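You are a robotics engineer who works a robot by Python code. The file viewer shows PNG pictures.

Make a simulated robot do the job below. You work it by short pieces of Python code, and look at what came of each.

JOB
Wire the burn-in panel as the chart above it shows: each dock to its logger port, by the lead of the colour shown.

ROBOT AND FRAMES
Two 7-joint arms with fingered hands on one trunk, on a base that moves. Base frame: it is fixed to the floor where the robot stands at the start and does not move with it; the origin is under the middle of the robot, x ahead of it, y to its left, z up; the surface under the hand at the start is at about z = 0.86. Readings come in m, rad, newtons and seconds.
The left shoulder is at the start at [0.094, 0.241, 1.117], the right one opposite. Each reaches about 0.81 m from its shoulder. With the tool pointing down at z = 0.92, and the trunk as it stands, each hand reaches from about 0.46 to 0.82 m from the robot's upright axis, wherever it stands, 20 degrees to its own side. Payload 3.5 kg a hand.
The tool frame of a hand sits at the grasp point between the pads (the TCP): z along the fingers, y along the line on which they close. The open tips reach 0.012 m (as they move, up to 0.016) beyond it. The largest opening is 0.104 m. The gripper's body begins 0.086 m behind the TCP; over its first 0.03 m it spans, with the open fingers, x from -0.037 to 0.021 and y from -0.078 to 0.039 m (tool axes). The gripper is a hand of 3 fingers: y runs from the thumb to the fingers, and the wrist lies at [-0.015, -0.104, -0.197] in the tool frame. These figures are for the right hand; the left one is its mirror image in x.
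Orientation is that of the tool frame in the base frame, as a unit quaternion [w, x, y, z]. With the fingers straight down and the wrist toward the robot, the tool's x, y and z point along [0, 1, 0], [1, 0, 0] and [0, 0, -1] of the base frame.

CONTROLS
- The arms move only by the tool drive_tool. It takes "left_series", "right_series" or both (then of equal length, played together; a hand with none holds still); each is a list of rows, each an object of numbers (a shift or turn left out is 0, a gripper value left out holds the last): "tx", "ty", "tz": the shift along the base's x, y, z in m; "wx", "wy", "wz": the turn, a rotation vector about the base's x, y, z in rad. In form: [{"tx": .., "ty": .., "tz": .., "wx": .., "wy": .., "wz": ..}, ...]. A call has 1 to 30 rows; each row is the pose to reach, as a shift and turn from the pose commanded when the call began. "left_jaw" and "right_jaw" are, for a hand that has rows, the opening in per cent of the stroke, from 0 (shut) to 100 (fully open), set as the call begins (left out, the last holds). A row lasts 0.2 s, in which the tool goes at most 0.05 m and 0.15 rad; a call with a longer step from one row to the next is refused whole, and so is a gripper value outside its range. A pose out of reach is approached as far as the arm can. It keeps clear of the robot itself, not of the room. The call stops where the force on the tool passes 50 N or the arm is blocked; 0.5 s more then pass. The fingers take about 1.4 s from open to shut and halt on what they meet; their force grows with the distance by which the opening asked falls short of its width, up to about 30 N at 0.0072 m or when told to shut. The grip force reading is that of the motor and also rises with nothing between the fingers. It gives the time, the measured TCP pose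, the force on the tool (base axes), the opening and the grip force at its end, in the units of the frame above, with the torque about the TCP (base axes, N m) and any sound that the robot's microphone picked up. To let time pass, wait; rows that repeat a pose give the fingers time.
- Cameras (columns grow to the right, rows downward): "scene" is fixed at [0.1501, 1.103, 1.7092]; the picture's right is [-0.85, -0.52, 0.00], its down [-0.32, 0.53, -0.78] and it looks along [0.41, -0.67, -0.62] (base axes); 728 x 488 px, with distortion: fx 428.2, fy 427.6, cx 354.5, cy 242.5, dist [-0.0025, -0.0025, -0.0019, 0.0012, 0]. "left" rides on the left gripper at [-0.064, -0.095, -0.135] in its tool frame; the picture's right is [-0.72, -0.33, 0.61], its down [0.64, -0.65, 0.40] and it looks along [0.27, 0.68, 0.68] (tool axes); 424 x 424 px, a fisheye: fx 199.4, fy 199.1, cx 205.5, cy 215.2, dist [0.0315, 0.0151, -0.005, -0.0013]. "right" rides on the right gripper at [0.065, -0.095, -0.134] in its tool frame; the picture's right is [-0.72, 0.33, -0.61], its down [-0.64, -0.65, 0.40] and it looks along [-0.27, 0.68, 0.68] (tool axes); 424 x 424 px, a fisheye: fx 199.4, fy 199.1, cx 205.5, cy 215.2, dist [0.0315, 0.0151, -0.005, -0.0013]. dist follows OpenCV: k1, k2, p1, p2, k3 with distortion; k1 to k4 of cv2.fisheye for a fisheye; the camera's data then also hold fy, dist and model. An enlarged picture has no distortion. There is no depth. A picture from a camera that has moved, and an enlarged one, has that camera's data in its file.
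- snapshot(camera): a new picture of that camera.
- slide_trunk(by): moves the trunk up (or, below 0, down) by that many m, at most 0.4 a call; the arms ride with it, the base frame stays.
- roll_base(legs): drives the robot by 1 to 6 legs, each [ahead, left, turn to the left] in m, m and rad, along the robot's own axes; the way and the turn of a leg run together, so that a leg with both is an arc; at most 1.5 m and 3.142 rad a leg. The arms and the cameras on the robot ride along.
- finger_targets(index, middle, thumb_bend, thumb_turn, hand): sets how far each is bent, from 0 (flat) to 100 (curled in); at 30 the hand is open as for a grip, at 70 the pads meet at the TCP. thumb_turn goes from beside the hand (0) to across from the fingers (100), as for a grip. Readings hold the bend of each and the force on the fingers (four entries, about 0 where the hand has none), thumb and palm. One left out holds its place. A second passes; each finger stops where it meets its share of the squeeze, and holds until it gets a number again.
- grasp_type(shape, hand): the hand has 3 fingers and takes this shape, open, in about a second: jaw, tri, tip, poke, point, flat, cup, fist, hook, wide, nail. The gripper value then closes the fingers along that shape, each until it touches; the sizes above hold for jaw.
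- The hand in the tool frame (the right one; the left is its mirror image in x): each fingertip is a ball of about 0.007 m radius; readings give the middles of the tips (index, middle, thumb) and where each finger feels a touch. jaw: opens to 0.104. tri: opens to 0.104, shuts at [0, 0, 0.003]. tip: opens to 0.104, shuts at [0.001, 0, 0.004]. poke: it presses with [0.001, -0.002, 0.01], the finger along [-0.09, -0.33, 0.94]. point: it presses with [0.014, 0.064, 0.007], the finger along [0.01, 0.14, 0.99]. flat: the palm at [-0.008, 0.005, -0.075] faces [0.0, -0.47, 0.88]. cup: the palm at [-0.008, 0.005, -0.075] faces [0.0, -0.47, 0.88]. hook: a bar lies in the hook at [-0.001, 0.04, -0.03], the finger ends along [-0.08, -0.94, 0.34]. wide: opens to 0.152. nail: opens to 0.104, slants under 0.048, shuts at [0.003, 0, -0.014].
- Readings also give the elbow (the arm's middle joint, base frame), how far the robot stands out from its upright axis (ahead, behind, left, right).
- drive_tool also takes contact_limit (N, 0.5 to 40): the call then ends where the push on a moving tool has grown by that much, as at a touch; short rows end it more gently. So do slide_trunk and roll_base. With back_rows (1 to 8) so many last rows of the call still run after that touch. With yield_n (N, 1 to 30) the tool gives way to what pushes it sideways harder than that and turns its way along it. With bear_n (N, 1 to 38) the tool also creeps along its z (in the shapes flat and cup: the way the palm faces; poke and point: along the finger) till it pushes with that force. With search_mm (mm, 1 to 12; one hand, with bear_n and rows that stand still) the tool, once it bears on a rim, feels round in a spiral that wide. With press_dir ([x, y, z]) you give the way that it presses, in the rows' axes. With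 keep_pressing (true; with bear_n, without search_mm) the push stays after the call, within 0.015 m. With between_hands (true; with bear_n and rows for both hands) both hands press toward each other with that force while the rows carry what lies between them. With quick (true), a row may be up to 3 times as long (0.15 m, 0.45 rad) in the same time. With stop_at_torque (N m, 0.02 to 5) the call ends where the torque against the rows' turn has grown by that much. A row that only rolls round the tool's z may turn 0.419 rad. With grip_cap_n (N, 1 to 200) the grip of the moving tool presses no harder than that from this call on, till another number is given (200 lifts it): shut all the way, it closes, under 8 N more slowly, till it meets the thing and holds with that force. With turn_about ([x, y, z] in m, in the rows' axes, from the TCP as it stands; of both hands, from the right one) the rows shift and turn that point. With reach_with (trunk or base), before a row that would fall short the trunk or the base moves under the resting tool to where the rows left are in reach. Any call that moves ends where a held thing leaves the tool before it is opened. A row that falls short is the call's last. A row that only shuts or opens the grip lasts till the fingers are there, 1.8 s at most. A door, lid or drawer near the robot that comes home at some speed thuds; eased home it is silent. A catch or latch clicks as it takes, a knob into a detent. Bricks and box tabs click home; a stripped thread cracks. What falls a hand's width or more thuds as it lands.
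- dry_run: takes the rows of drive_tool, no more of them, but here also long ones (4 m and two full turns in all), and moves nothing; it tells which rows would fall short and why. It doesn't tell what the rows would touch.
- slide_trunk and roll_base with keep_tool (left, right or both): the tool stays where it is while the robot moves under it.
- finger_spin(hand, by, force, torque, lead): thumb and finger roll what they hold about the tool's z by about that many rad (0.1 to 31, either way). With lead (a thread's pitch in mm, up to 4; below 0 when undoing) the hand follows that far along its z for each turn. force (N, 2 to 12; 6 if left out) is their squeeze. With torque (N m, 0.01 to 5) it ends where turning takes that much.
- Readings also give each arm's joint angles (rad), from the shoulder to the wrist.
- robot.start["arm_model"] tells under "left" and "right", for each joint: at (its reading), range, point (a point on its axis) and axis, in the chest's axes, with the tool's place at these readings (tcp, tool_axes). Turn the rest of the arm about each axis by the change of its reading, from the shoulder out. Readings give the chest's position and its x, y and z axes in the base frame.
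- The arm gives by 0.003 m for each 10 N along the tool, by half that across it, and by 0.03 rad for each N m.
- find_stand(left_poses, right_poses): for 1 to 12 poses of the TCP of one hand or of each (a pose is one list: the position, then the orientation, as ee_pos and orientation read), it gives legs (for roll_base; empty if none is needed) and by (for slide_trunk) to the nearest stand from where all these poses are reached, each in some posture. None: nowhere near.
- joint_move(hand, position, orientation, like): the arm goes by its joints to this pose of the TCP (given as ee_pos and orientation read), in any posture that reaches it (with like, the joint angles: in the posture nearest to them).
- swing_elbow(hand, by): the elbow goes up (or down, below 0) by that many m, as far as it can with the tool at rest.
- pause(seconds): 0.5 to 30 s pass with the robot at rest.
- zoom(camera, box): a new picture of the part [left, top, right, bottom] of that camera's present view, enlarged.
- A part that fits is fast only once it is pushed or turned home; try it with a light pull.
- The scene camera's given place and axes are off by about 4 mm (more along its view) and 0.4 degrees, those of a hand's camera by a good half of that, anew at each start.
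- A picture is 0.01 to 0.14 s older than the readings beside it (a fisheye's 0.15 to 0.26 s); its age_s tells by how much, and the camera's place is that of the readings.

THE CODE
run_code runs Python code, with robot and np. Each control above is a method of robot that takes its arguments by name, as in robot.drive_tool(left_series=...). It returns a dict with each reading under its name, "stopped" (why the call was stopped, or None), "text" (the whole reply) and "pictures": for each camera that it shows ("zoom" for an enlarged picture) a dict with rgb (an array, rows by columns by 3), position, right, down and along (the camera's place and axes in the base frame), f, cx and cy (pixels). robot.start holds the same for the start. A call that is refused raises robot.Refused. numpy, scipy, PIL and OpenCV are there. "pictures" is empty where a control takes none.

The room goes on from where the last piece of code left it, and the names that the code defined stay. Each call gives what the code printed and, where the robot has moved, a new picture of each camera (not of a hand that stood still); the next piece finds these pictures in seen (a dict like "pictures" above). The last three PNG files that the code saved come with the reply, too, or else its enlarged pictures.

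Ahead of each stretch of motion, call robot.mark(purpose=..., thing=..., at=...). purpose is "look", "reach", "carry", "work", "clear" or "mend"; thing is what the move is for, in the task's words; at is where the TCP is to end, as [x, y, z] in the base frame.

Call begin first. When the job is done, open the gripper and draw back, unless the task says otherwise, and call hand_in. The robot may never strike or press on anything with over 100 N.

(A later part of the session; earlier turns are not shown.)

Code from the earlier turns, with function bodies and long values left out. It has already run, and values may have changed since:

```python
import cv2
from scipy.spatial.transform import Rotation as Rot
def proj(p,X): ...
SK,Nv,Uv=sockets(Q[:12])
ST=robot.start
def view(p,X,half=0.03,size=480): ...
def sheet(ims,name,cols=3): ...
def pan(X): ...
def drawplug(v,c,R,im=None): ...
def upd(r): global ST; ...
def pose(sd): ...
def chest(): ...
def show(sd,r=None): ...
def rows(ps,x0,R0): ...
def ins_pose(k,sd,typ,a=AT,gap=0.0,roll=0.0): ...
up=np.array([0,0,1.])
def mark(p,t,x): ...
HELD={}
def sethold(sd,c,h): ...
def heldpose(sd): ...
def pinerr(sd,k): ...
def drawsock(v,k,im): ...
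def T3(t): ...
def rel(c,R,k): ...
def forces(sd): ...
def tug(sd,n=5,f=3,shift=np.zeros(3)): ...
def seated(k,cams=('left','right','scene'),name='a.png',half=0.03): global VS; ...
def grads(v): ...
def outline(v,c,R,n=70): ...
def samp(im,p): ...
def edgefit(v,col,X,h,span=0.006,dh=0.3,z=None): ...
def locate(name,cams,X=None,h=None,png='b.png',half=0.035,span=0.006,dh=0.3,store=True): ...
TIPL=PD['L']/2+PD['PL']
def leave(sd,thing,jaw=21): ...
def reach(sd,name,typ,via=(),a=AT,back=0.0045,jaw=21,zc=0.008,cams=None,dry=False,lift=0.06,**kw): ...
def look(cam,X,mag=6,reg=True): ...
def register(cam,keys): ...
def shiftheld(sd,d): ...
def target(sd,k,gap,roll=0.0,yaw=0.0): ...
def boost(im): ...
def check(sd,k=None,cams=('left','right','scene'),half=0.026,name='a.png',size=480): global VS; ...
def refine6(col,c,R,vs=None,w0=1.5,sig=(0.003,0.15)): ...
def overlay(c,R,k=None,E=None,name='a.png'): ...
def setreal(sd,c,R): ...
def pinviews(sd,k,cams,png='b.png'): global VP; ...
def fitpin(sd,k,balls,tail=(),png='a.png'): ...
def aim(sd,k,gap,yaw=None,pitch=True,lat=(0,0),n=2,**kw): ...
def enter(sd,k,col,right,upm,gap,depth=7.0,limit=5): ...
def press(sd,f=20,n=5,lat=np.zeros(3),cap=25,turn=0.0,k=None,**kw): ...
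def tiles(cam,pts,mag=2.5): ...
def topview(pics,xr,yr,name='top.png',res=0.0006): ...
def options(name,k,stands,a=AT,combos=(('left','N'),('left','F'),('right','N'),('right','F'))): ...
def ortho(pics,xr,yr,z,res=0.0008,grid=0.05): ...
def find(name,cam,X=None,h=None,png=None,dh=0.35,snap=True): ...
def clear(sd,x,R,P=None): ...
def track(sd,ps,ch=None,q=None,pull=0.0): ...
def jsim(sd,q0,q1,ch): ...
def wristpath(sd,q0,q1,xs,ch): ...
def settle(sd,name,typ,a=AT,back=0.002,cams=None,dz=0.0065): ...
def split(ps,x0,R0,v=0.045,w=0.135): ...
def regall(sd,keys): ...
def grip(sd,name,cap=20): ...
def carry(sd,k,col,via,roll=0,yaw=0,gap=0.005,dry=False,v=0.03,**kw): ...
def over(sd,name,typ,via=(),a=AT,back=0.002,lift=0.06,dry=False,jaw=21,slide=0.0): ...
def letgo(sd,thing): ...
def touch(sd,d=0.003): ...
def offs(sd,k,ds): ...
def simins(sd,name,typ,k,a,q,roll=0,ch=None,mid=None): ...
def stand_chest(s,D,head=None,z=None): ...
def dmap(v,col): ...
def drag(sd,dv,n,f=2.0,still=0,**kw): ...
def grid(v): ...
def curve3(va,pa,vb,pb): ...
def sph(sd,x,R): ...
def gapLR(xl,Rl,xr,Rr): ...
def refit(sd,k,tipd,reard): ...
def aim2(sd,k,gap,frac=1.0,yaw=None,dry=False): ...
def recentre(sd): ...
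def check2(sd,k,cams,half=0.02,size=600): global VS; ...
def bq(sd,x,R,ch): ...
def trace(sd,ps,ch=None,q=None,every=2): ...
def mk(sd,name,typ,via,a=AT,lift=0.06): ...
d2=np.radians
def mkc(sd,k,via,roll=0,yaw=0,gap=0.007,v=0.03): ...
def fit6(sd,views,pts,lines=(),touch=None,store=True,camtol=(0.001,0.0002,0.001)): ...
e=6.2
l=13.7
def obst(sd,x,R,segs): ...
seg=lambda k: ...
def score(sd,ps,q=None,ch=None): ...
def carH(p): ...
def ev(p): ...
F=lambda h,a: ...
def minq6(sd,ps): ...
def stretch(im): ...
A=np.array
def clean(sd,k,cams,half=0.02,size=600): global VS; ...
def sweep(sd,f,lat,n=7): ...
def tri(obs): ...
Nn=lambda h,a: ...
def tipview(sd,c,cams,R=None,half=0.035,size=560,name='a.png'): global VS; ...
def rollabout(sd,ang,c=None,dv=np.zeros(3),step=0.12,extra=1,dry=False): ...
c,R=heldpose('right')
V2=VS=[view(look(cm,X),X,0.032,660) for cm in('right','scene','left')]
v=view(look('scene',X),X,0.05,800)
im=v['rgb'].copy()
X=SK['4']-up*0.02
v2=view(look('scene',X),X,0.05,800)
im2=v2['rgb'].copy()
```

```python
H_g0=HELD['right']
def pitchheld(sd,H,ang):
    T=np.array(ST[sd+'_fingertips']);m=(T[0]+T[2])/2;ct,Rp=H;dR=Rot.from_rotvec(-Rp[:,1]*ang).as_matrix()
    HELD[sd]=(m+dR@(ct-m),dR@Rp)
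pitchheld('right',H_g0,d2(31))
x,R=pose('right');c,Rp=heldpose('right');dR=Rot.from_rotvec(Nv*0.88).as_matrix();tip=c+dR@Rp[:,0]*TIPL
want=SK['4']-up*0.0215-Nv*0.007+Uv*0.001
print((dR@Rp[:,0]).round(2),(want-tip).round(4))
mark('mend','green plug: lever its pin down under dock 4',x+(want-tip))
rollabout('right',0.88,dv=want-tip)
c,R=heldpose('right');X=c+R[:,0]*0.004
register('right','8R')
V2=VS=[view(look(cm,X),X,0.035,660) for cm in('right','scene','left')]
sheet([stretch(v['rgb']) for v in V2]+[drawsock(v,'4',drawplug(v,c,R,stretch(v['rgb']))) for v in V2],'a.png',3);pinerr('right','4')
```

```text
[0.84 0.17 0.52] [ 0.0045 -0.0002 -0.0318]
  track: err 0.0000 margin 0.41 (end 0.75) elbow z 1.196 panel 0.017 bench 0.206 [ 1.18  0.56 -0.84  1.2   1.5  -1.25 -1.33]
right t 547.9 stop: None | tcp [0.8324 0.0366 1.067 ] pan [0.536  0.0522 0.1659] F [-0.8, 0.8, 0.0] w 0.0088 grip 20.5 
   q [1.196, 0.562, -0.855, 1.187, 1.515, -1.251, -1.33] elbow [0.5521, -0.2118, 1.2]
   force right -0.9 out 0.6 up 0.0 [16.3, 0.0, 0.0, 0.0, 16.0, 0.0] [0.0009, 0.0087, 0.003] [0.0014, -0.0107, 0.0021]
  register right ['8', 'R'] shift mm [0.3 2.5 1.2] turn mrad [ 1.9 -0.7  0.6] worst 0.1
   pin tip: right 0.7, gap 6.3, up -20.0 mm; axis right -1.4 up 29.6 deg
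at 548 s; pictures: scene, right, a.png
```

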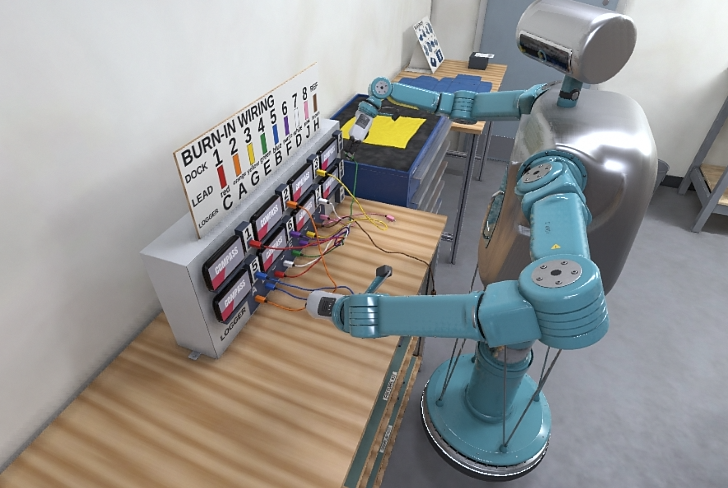

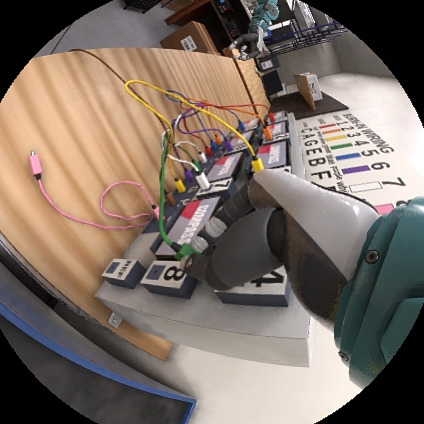

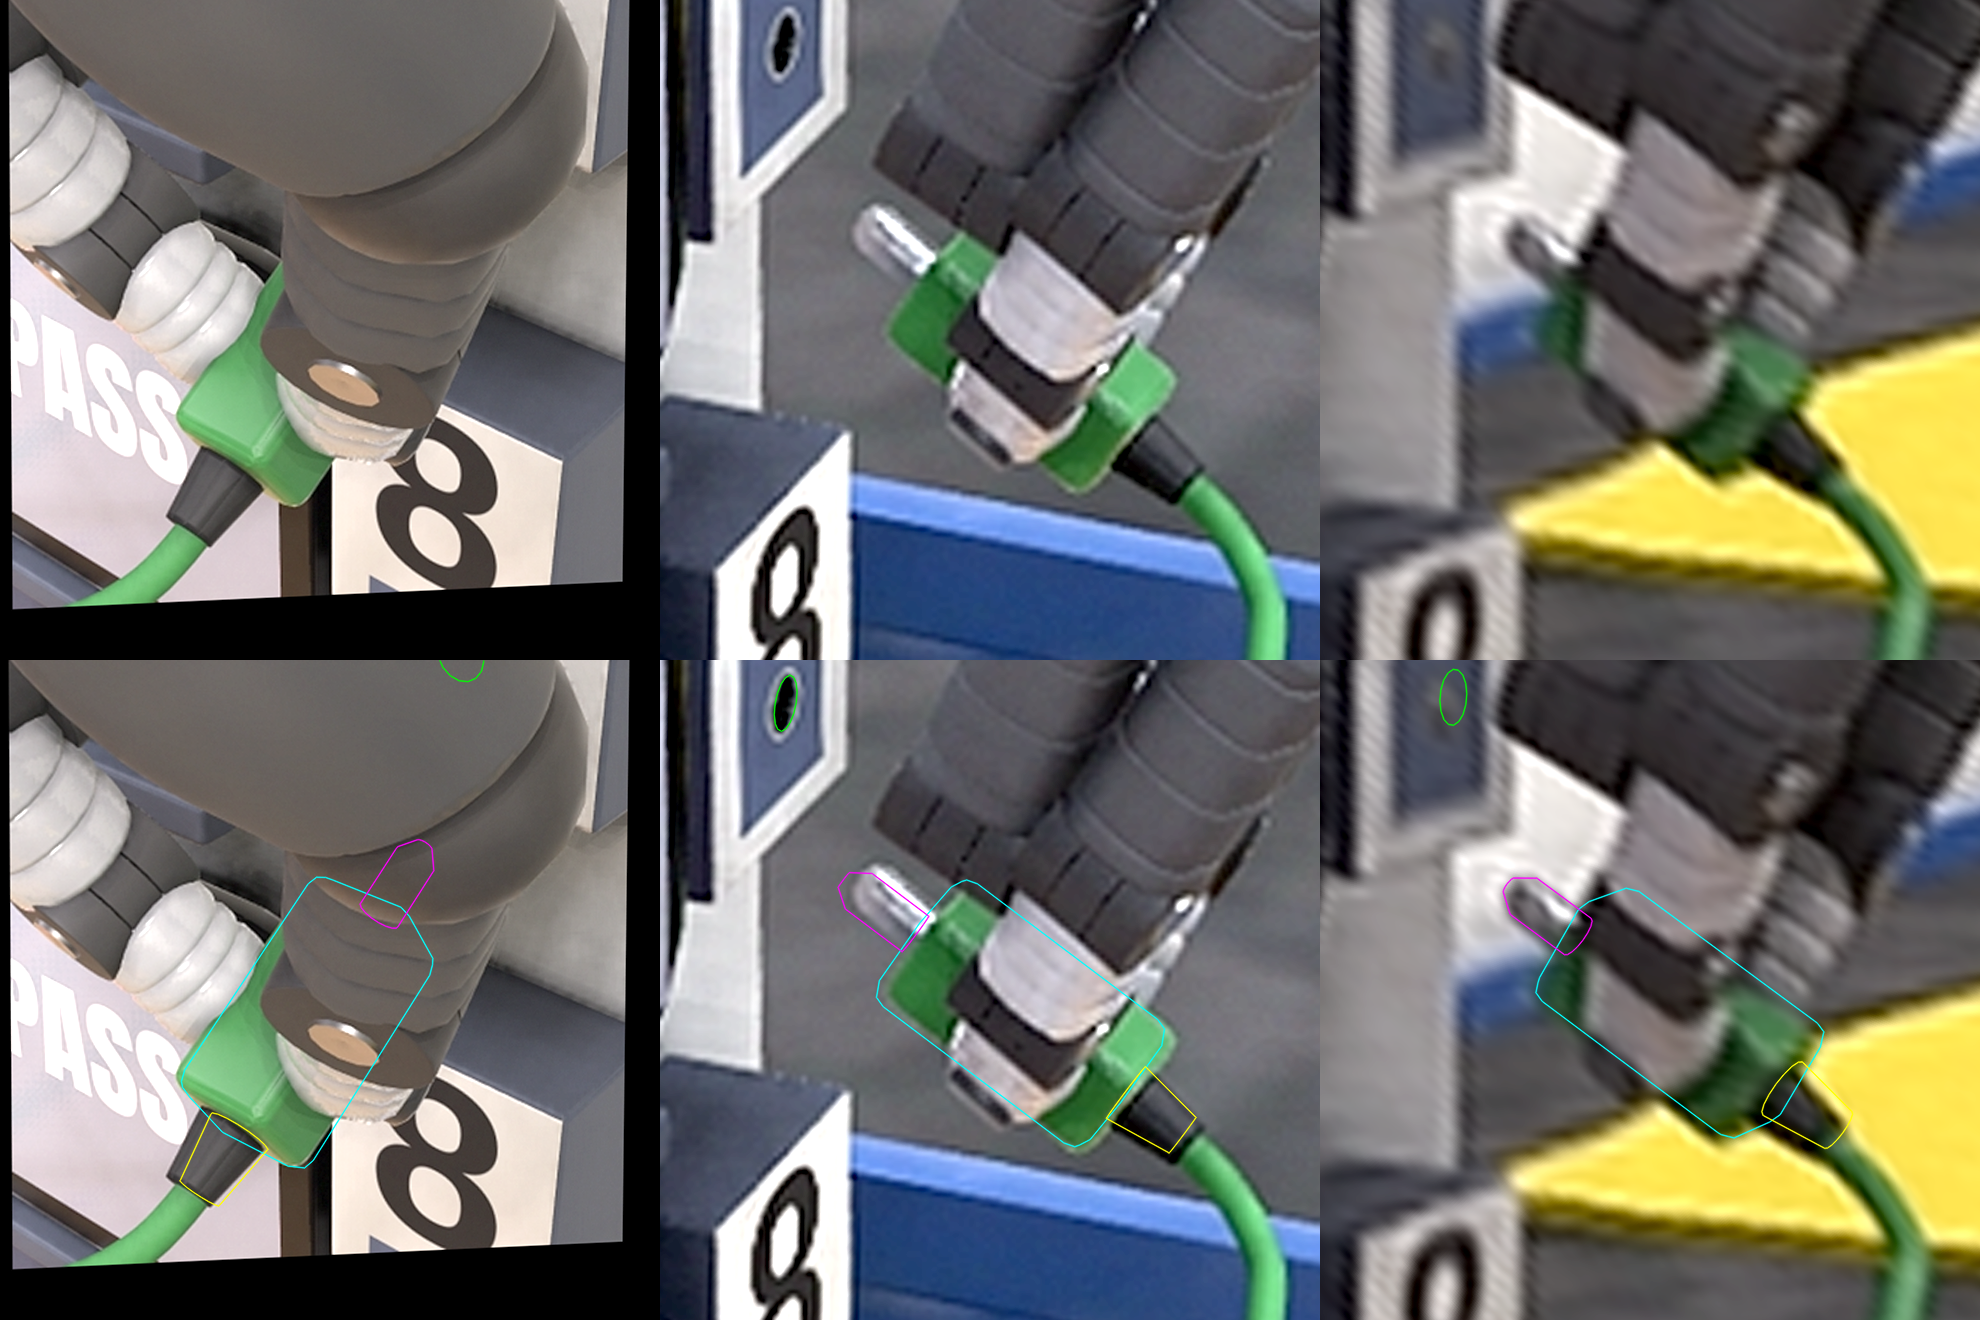

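```python
x,R=pose('right');T=np.array(ST['right_fingertips']);m=x+R@((T[0]+T[2])/2)
ps=[(x+Nv*0.006-up*0.001,R),(x+Nv*0.011-up*0.001,R)]
for f in(0.2,0.4,0.6,0.8,1.0):
    dR=Rot.from_rotvec(Uv*d2(11)*f).as_matrix();ps.append((m+Nv*0.011+up*(0.0165*f-0.001)+dR@(x-m),dR@R))
print('lean',np.degrees(np.arcsin(ps[-1][1][:,2]@Nv)));track('right',ps)
upd(robot.drive_tool(right_series=rows(ps,x,R),contact_limit=6));show('right');forces('right')
pitchheld('right',H_g0,d2(-11))
c,R=heldpose('right');X=c+R[:,0]*0.004
register('right','8R')
V2=VS=[view(look(cm,X),X,0.035,660) for cm in('right','scene','left')]
sheet([stretch(v['rgb']) for v in V2]+[drawsock(v,'4',drawplug(v,c,R,stretch(v['rgb']))) for v in V2],'a.png',3);pinerr('right','4')
```

```text
lean 33.956572846907605
  track: err 0.0000 margin 0.75 (end 0.90) elbow z 1.188 panel 0.005 bench 0.212 [ 1.14  0.63 -0.83  1.35  1.45 -1.11 -1.35]
right t 549.9 stop: None | tcp [0.8425 0.0378 1.0819] pan [0.5366 0.042  0.1808] F [0.8, 0.1, -2.2] w 0.0085 grip 19.8 
   q [1.133, 0.625, -0.824, 1.347, 1.443, -1.117, -1.347] elbow [0.5396, -0.2292, 1.1886]
   force right 0.0 out -0.8 up -2.2 [16.1, 0.1, 0.0, 0.0, 15.4, 0.1] [0.0016, 0.0075, 0.002] [0.0014, -0.009, 0.0016]
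  register right ['8', 'R'] shift mm [-1.1  2.9 -0.4] turn mrad [ 0.9 -0.2  1. ] worst 0.2
   pin tip: right 1.4, gap -7.0, up -19.3 mm; axis right -1.3 up -0.1 deg
at 551 s; pictures: scene, right, a.png
```

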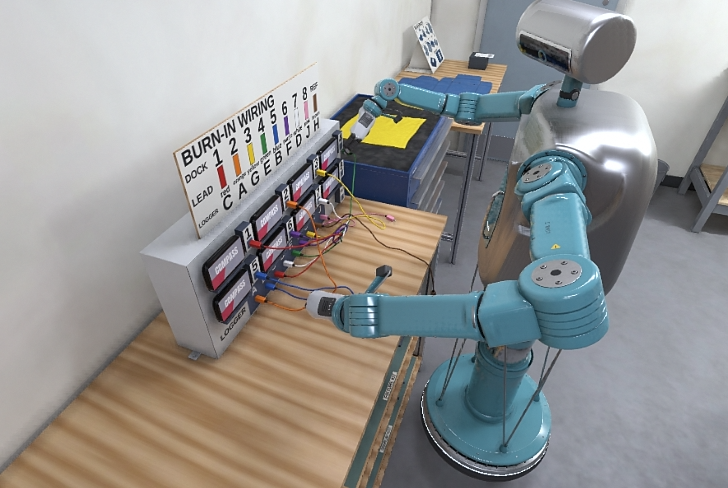

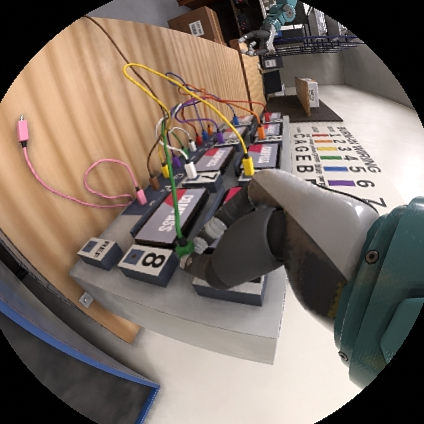

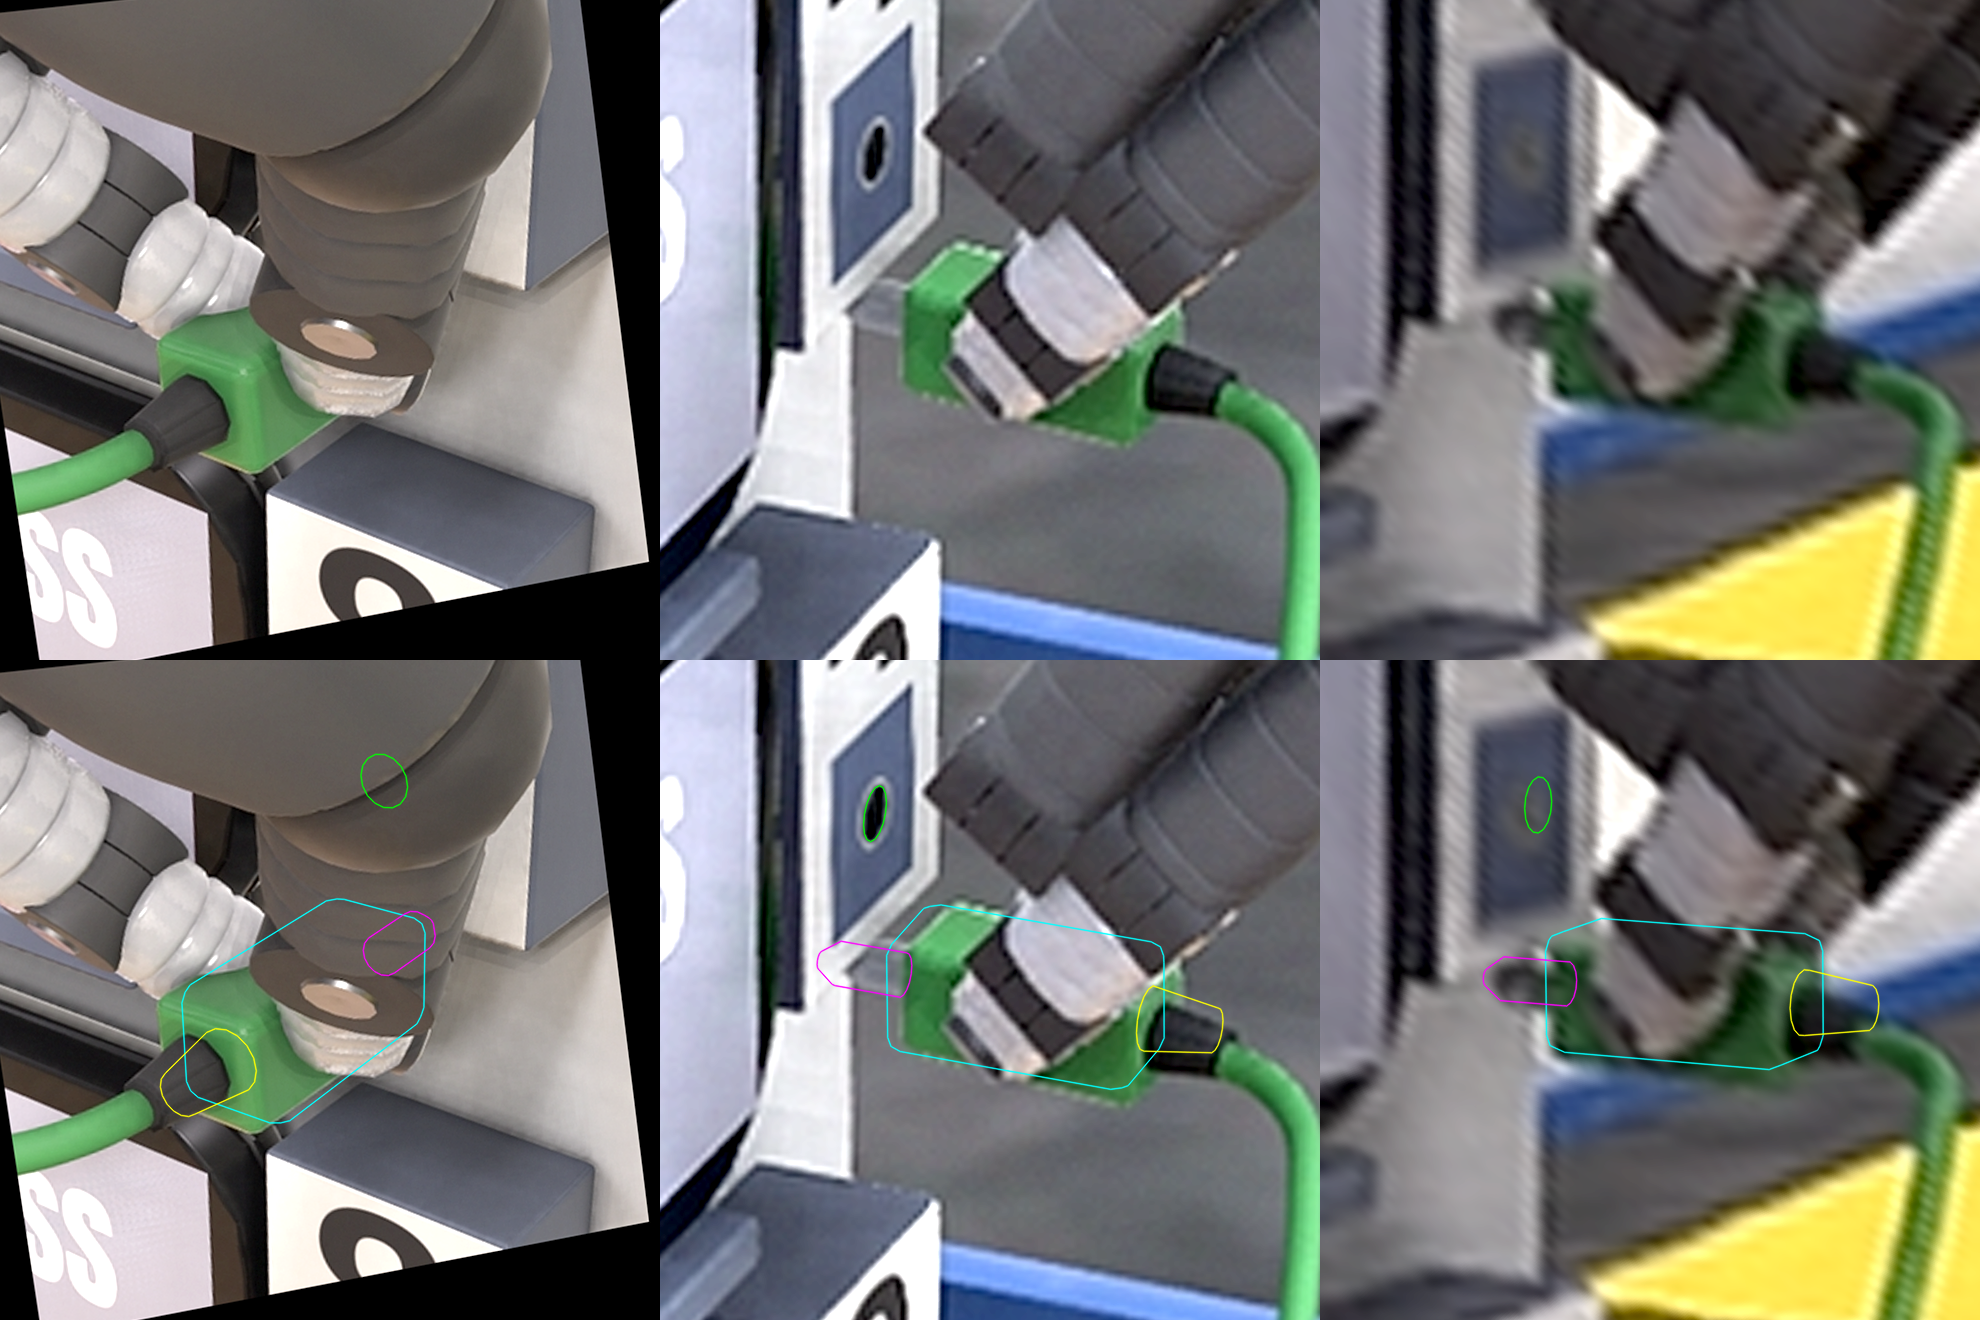

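```python
o=refit('right','4',[None,np.array([16,-3]),None],[np.array([-25,8]),np.array([13,17]),None])
x,R=pose('right');c,Rp=heldpose('right');tip=c+Rp[:,0]*TIPL
dv=SK['4']-Nv*0.004-tip;print((pan(tip)-pan(SK['4']))*1e3,dv)
o1=Nv*(dv@Nv)
ps=[(x+o1*0.5-up*0.0005,R),(x+o1-Nv*0.001,R),(x+o1+(dv-o1)*0.4-Nv*0.002,R),(x+o1+(dv-o1)*0.8-Nv*0.002,R),(x+dv-Nv*0.0015,R),(x+dv,R),(x+dv,R)]
mark('carry','green lead to dock 4',x+dv+Nv*0.0135)
upd(robot.drive_tool(right_series=rows(ps,x,R),right_jaw=0,grip_cap_n=23));show('right');forces('right')
register('right','8R');clean('right','4',('right','scene','left'),half=0.03,size=660)
```

```text
res [-0.   0.2  0.   0.  -0.3 -0.3]
   pin tip: right 1.2, gap -5.0, up -18.5 mm; axis right 0.8 up 2.2 deg
[  1.1956  -5.036  -18.4889] [-0.0091 -0.0004  0.0185]
right t 552.8 stop: None | tcp [0.8342 0.0381 1.1007] pan [0.5349 0.0502 0.1996] F [-0.2, -0.1, -0.9] w 0.0081 grip 22.9 
   q [1.148, 0.646, -0.815, 1.407, 1.44, -1.147, -1.293] elbow [0.5393, -0.2352, 1.1944]
   force right 0.1 out 0.2 up -0.9 [19.3, 0.0, 0.1, 0.1, 18.8, 0.1] [0.001, 0.0068, 0.0027] [0.0014, -0.009, 0.0016]
  register right ['8', 'R'] shift mm [-0.2  2.6  1.3] turn mrad [ 1.1 -0.7  0.8] worst 0.2
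   pin tip: right -0.6, gap 3.1, up 0.3 mm; axis right 0.7 up 2.2 deg
   model tip [array([375., 298.]), array([255., 313.]), array([258., 321.])] socket [array([398., 290.]), array([227., 307.]), array([231., 322.])]
at 553 s; pictures: scene, right, a.png
```

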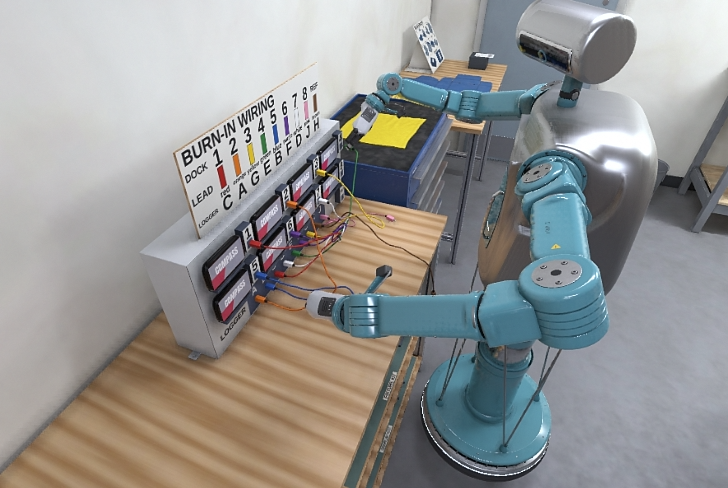

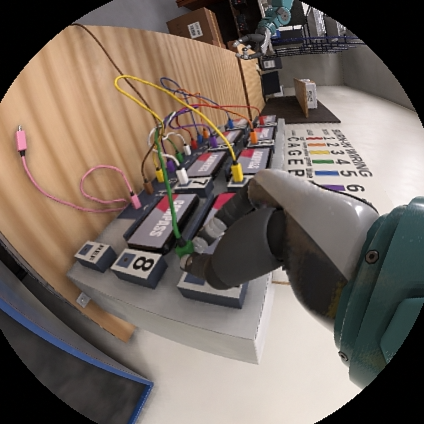

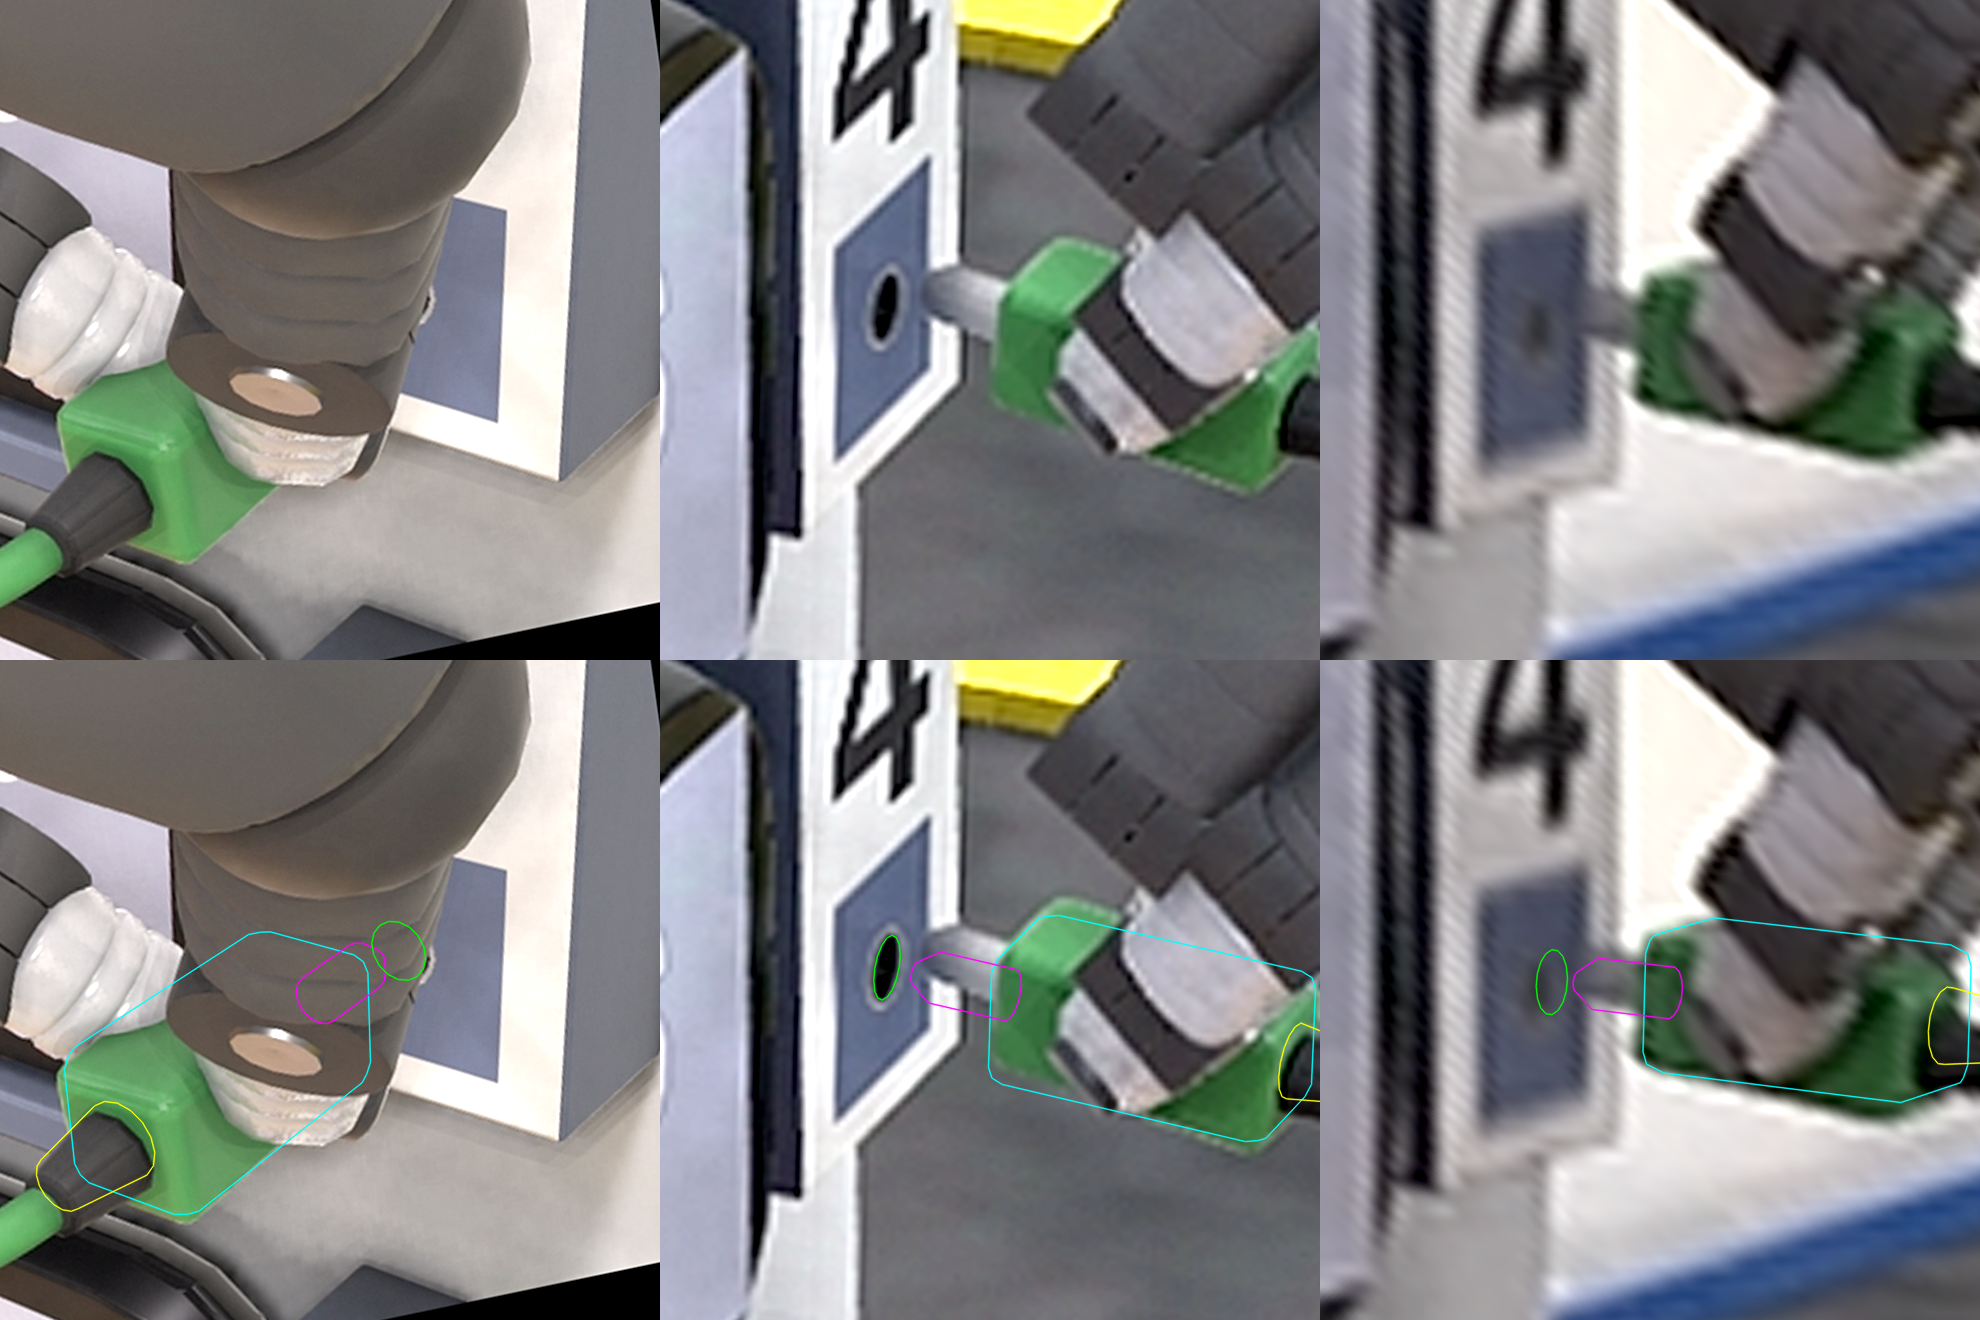

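```python
o0=A([1,6]);o2=A([-15,8])
pts=[(0,(-l,e,e),A([60,408])-o0),(0,(-l,-e,e),A([178,440])-o0),(0,(-l,-e,-e),A([188,562])-o0),(0,(-21.5,0,0),A([48,548])-o0),
     (1,(23.5,0,0),(262,283)),(1,(l,-e,e),(395,240)),(1,(l,e,e),(343,297)),(1,(l,e,-e),(336,400)),(1,(-l,e,-e),(590,490)),
     (2,(l,e,-e),A([318,398])-o2),(2,(l,e,e),A([322,280])-o2),(2,(-l,e,-e),A([565,458])-o2)]
lines=[(0,(-l,-e,-e),(l,-e,-e),A([275,488])-o0),(0,(-l,e,e),(l,e,e),A([165,363])-o0)]
c,R=fit6('right',VS,pts,lines,camtol=(0.0004,0.0002,0.0008));pinerr('right','4')
sheet([drawsock(v,'4',drawplug(v,c,R,stretch(v['rgb']))) for v in VS],'a.png',3)
x,Rt=pose('right');T=np.array(ST['right_fingertips'])
print('tips in plug frame',[(R.T@(x+Rt@t-c)*1e3).round(1) for t in T[[0,2]]],ST['right_touch'])
```

```text
res [-0.8  0.  -2.9  0.3  1.4  2.9  2.1 -2.5  1.9  0.8  0.9 -2.8 -2.5 -1.  -1.9  1.7  1.   1.5 -0.9  1.8 -1.2 -1.7  1.7  0.2 -6.4  6.7] cam [ 0.2  0.3 -0.2 -0.  -0.   0.  -0.2 -0.4  0.4]
roll -6.0 deg (left side up +)
held [ 0.0015 -0.0004  0.0052]
   pin tip: right 2.3, gap 3.2, up 1.7 mm; axis right 5.1 up 5.4 deg
tips in plug frame [array([-1.6,  6.7,  3.1]), array([-0.6, -9.1,  2.2])] [[0.001, 0.0064, 0.0026], None, [0.0008, -0.0066, 0.0016]]
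at 553 s; pictures: a.png
```

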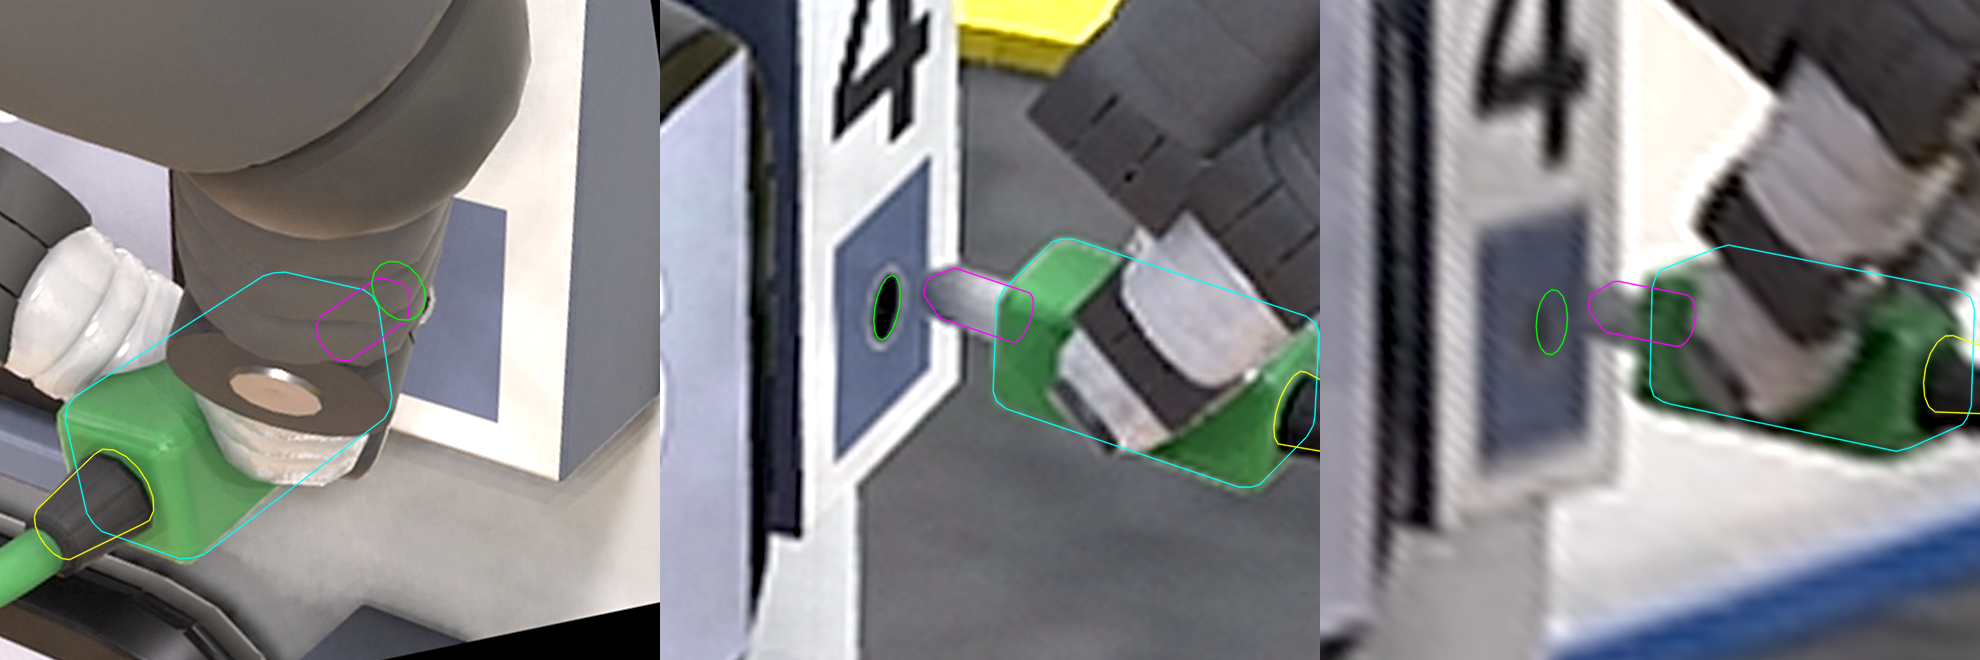

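```python
c,R=fit6('right',VS,pts,[],camtol=(0.0004,0.0002,0.0008));pinerr('right','4')
aim2('right','4',0.002,0.9,yaw=0.0)
register('right','8R');clean('right','4',('right','scene','left'),half=0.03,size=660)
```

```text
res [-0.9 -0.8 -2.2  0.8  0.9  3.   2.1 -2.6  1.6  1.   1.1 -2.4 -1.9 -1.8 -2.1  1.6  1.3  1.2 -1.4  1.8 -0.7 -2.   1.9  0.3] cam [ 0.1  0.1  0.1 -0.   0.  -0.  -0.2 -0.3  0. ]
roll -3.5 deg (left side up +)
held [ 0.0016 -0.0002  0.0049]
   pin tip: right 1.8, gap 3.4, up 1.9 mm; axis right 4.3 up 5.6 deg
right t 554.1 stop: None | tcp [0.836  0.0385 1.1008] pan [0.5348 0.0483 0.1997] F [0.6, 1.2, -1.5] w 0.0081 grip 22.6 
   q [1.208, 0.586, -0.813, 1.25, 1.532, -1.26, -1.4] elbow [0.5515, -0.218, 1.2056]
   force right -1.1 out -0.8 up -1.5 [19.9, 0.1, 0.0, 0.0, 18.7, 0.1] [0.001, 0.0068, 0.0027] [0.001, -0.008, 0.0024]
   pin tip: right -0.1, gap 1.8, up -0.1 mm; axis right 0.3 up 0.6 deg
  register right ['8', 'R'] shift mm [-0.   1.5  0.2] turn mrad [ 1.4 -0.9  0.5] worst 0.1
   pin tip: right -0.1, gap 1.8, up -0.1 mm; axis right 0.3 up 0.6 deg
   model tip [array([380., 298.]), array([255., 315.]), array([258., 324.])] socket [array([393., 290.]), array([237., 310.]), array([241., 321.])]
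at 554 s; pictures: scene, right, a.png
```

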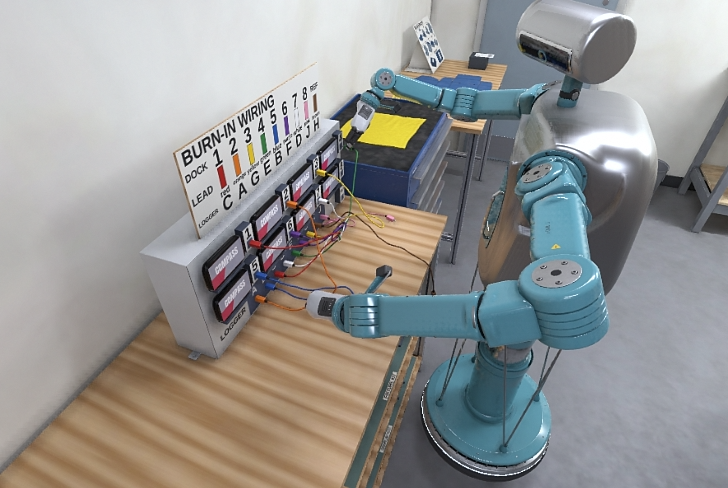

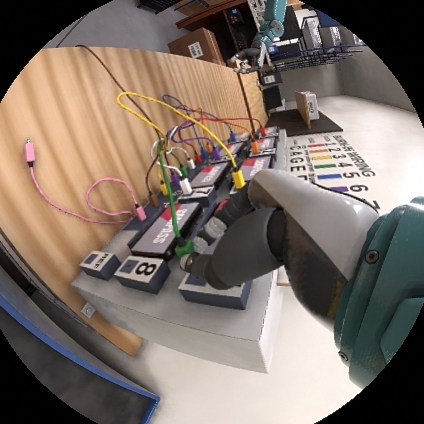

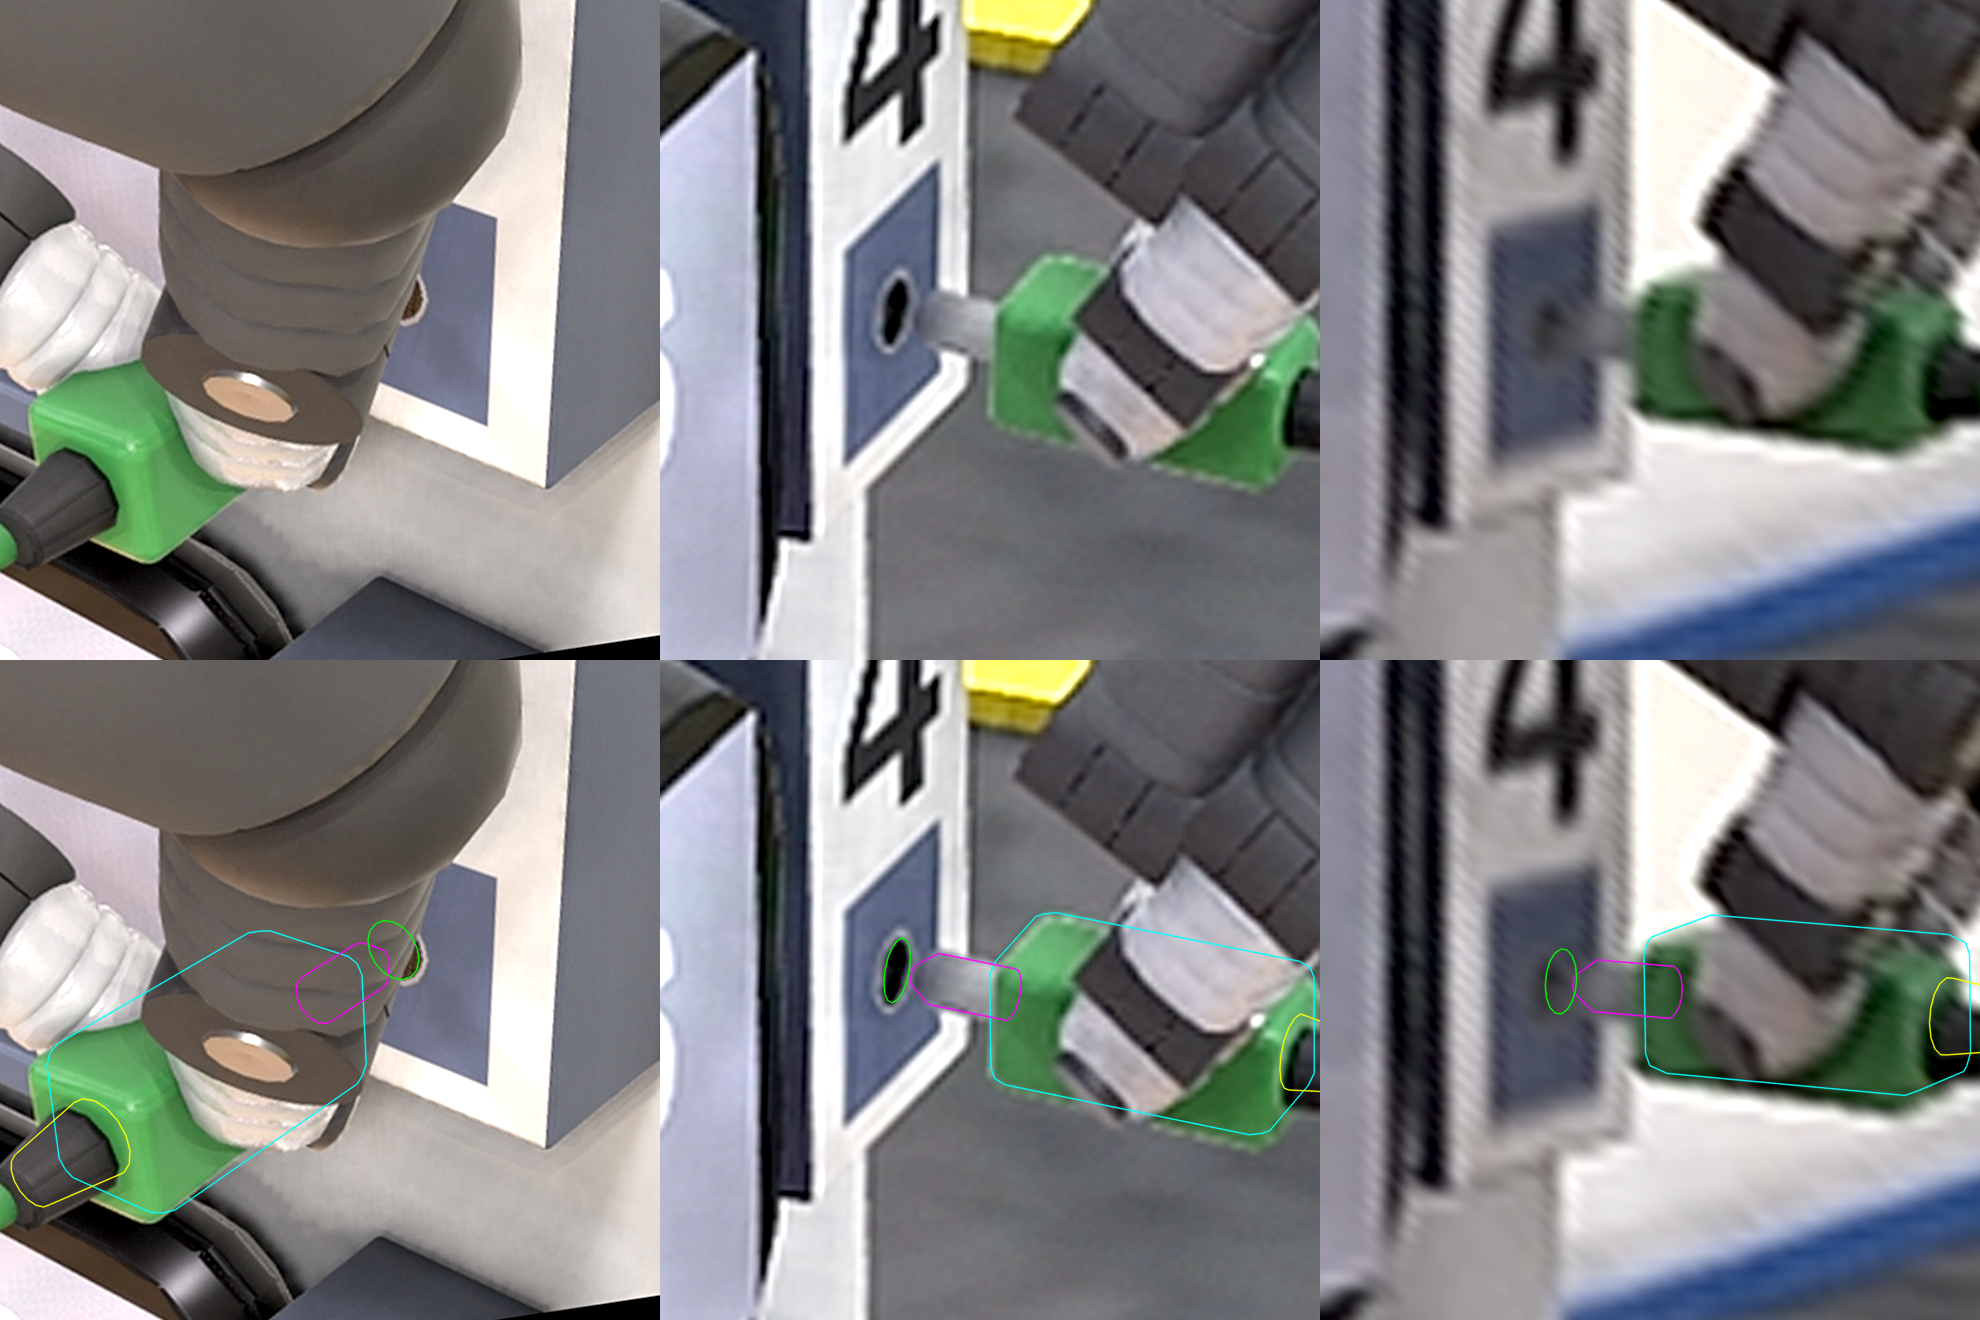

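```python
o=refit('right','4',[None,A([3,3]),A([4,2])],[A([-17,4]),A([7,12]),A([4,9])]);print(o)
if abs(o[0])<1.6 and abs(o[1])<1.6:
    d=enter('right','4','green',o[0],o[1],o[2],depth=6)
    register('right','8R');seated('4',('right','scene','left'),name='a.png')
```

```text
res [ 0.1  0.2  0.4  0.4 -0.5 -0.1 -0.1 -0.3 -0.1 -0.2]
   pin tip: right -1.0, gap 2.7, up -0.0 mm; axis right 0.5 up 1.6 deg
(np.float64(-0.9601092119011313), np.float64(-0.012791349337737401), np.float64(2.6731027848880524))
right t 556.0 stop: stopped in row 4 (right hand): the force on the tool changed by as much as was asked; the commanded pose now lies on the row's line, as far along as the tool got | tcp [0.8419 0.0388 1.1004] pan [0.5355 0.0425 0.1993] F [-2.8, 1.9, -0.9] w 0.0082 grip 22.5 
   q [1.222, 0.567, -0.813, 1.203, 1.532, -1.264, -1.424] elbow [0.5556, -0.2153, 1.2053]
   force right -2.4 out 2.4 up -0.9 [20.4, 0.1, 0.1, 0.0, 19.0, 0.1] [0.001, 0.0068, 0.0027] [0.0019, -0.0085, 0.0017]
   depth by the arm 3.2 mm
  register right ['8', 'R'] shift mm [-0.5  1.9  0.5] turn mrad [1.8 0.3 0.8] worst 0.1
at 556 s; pictures: scene, right, a.png
```

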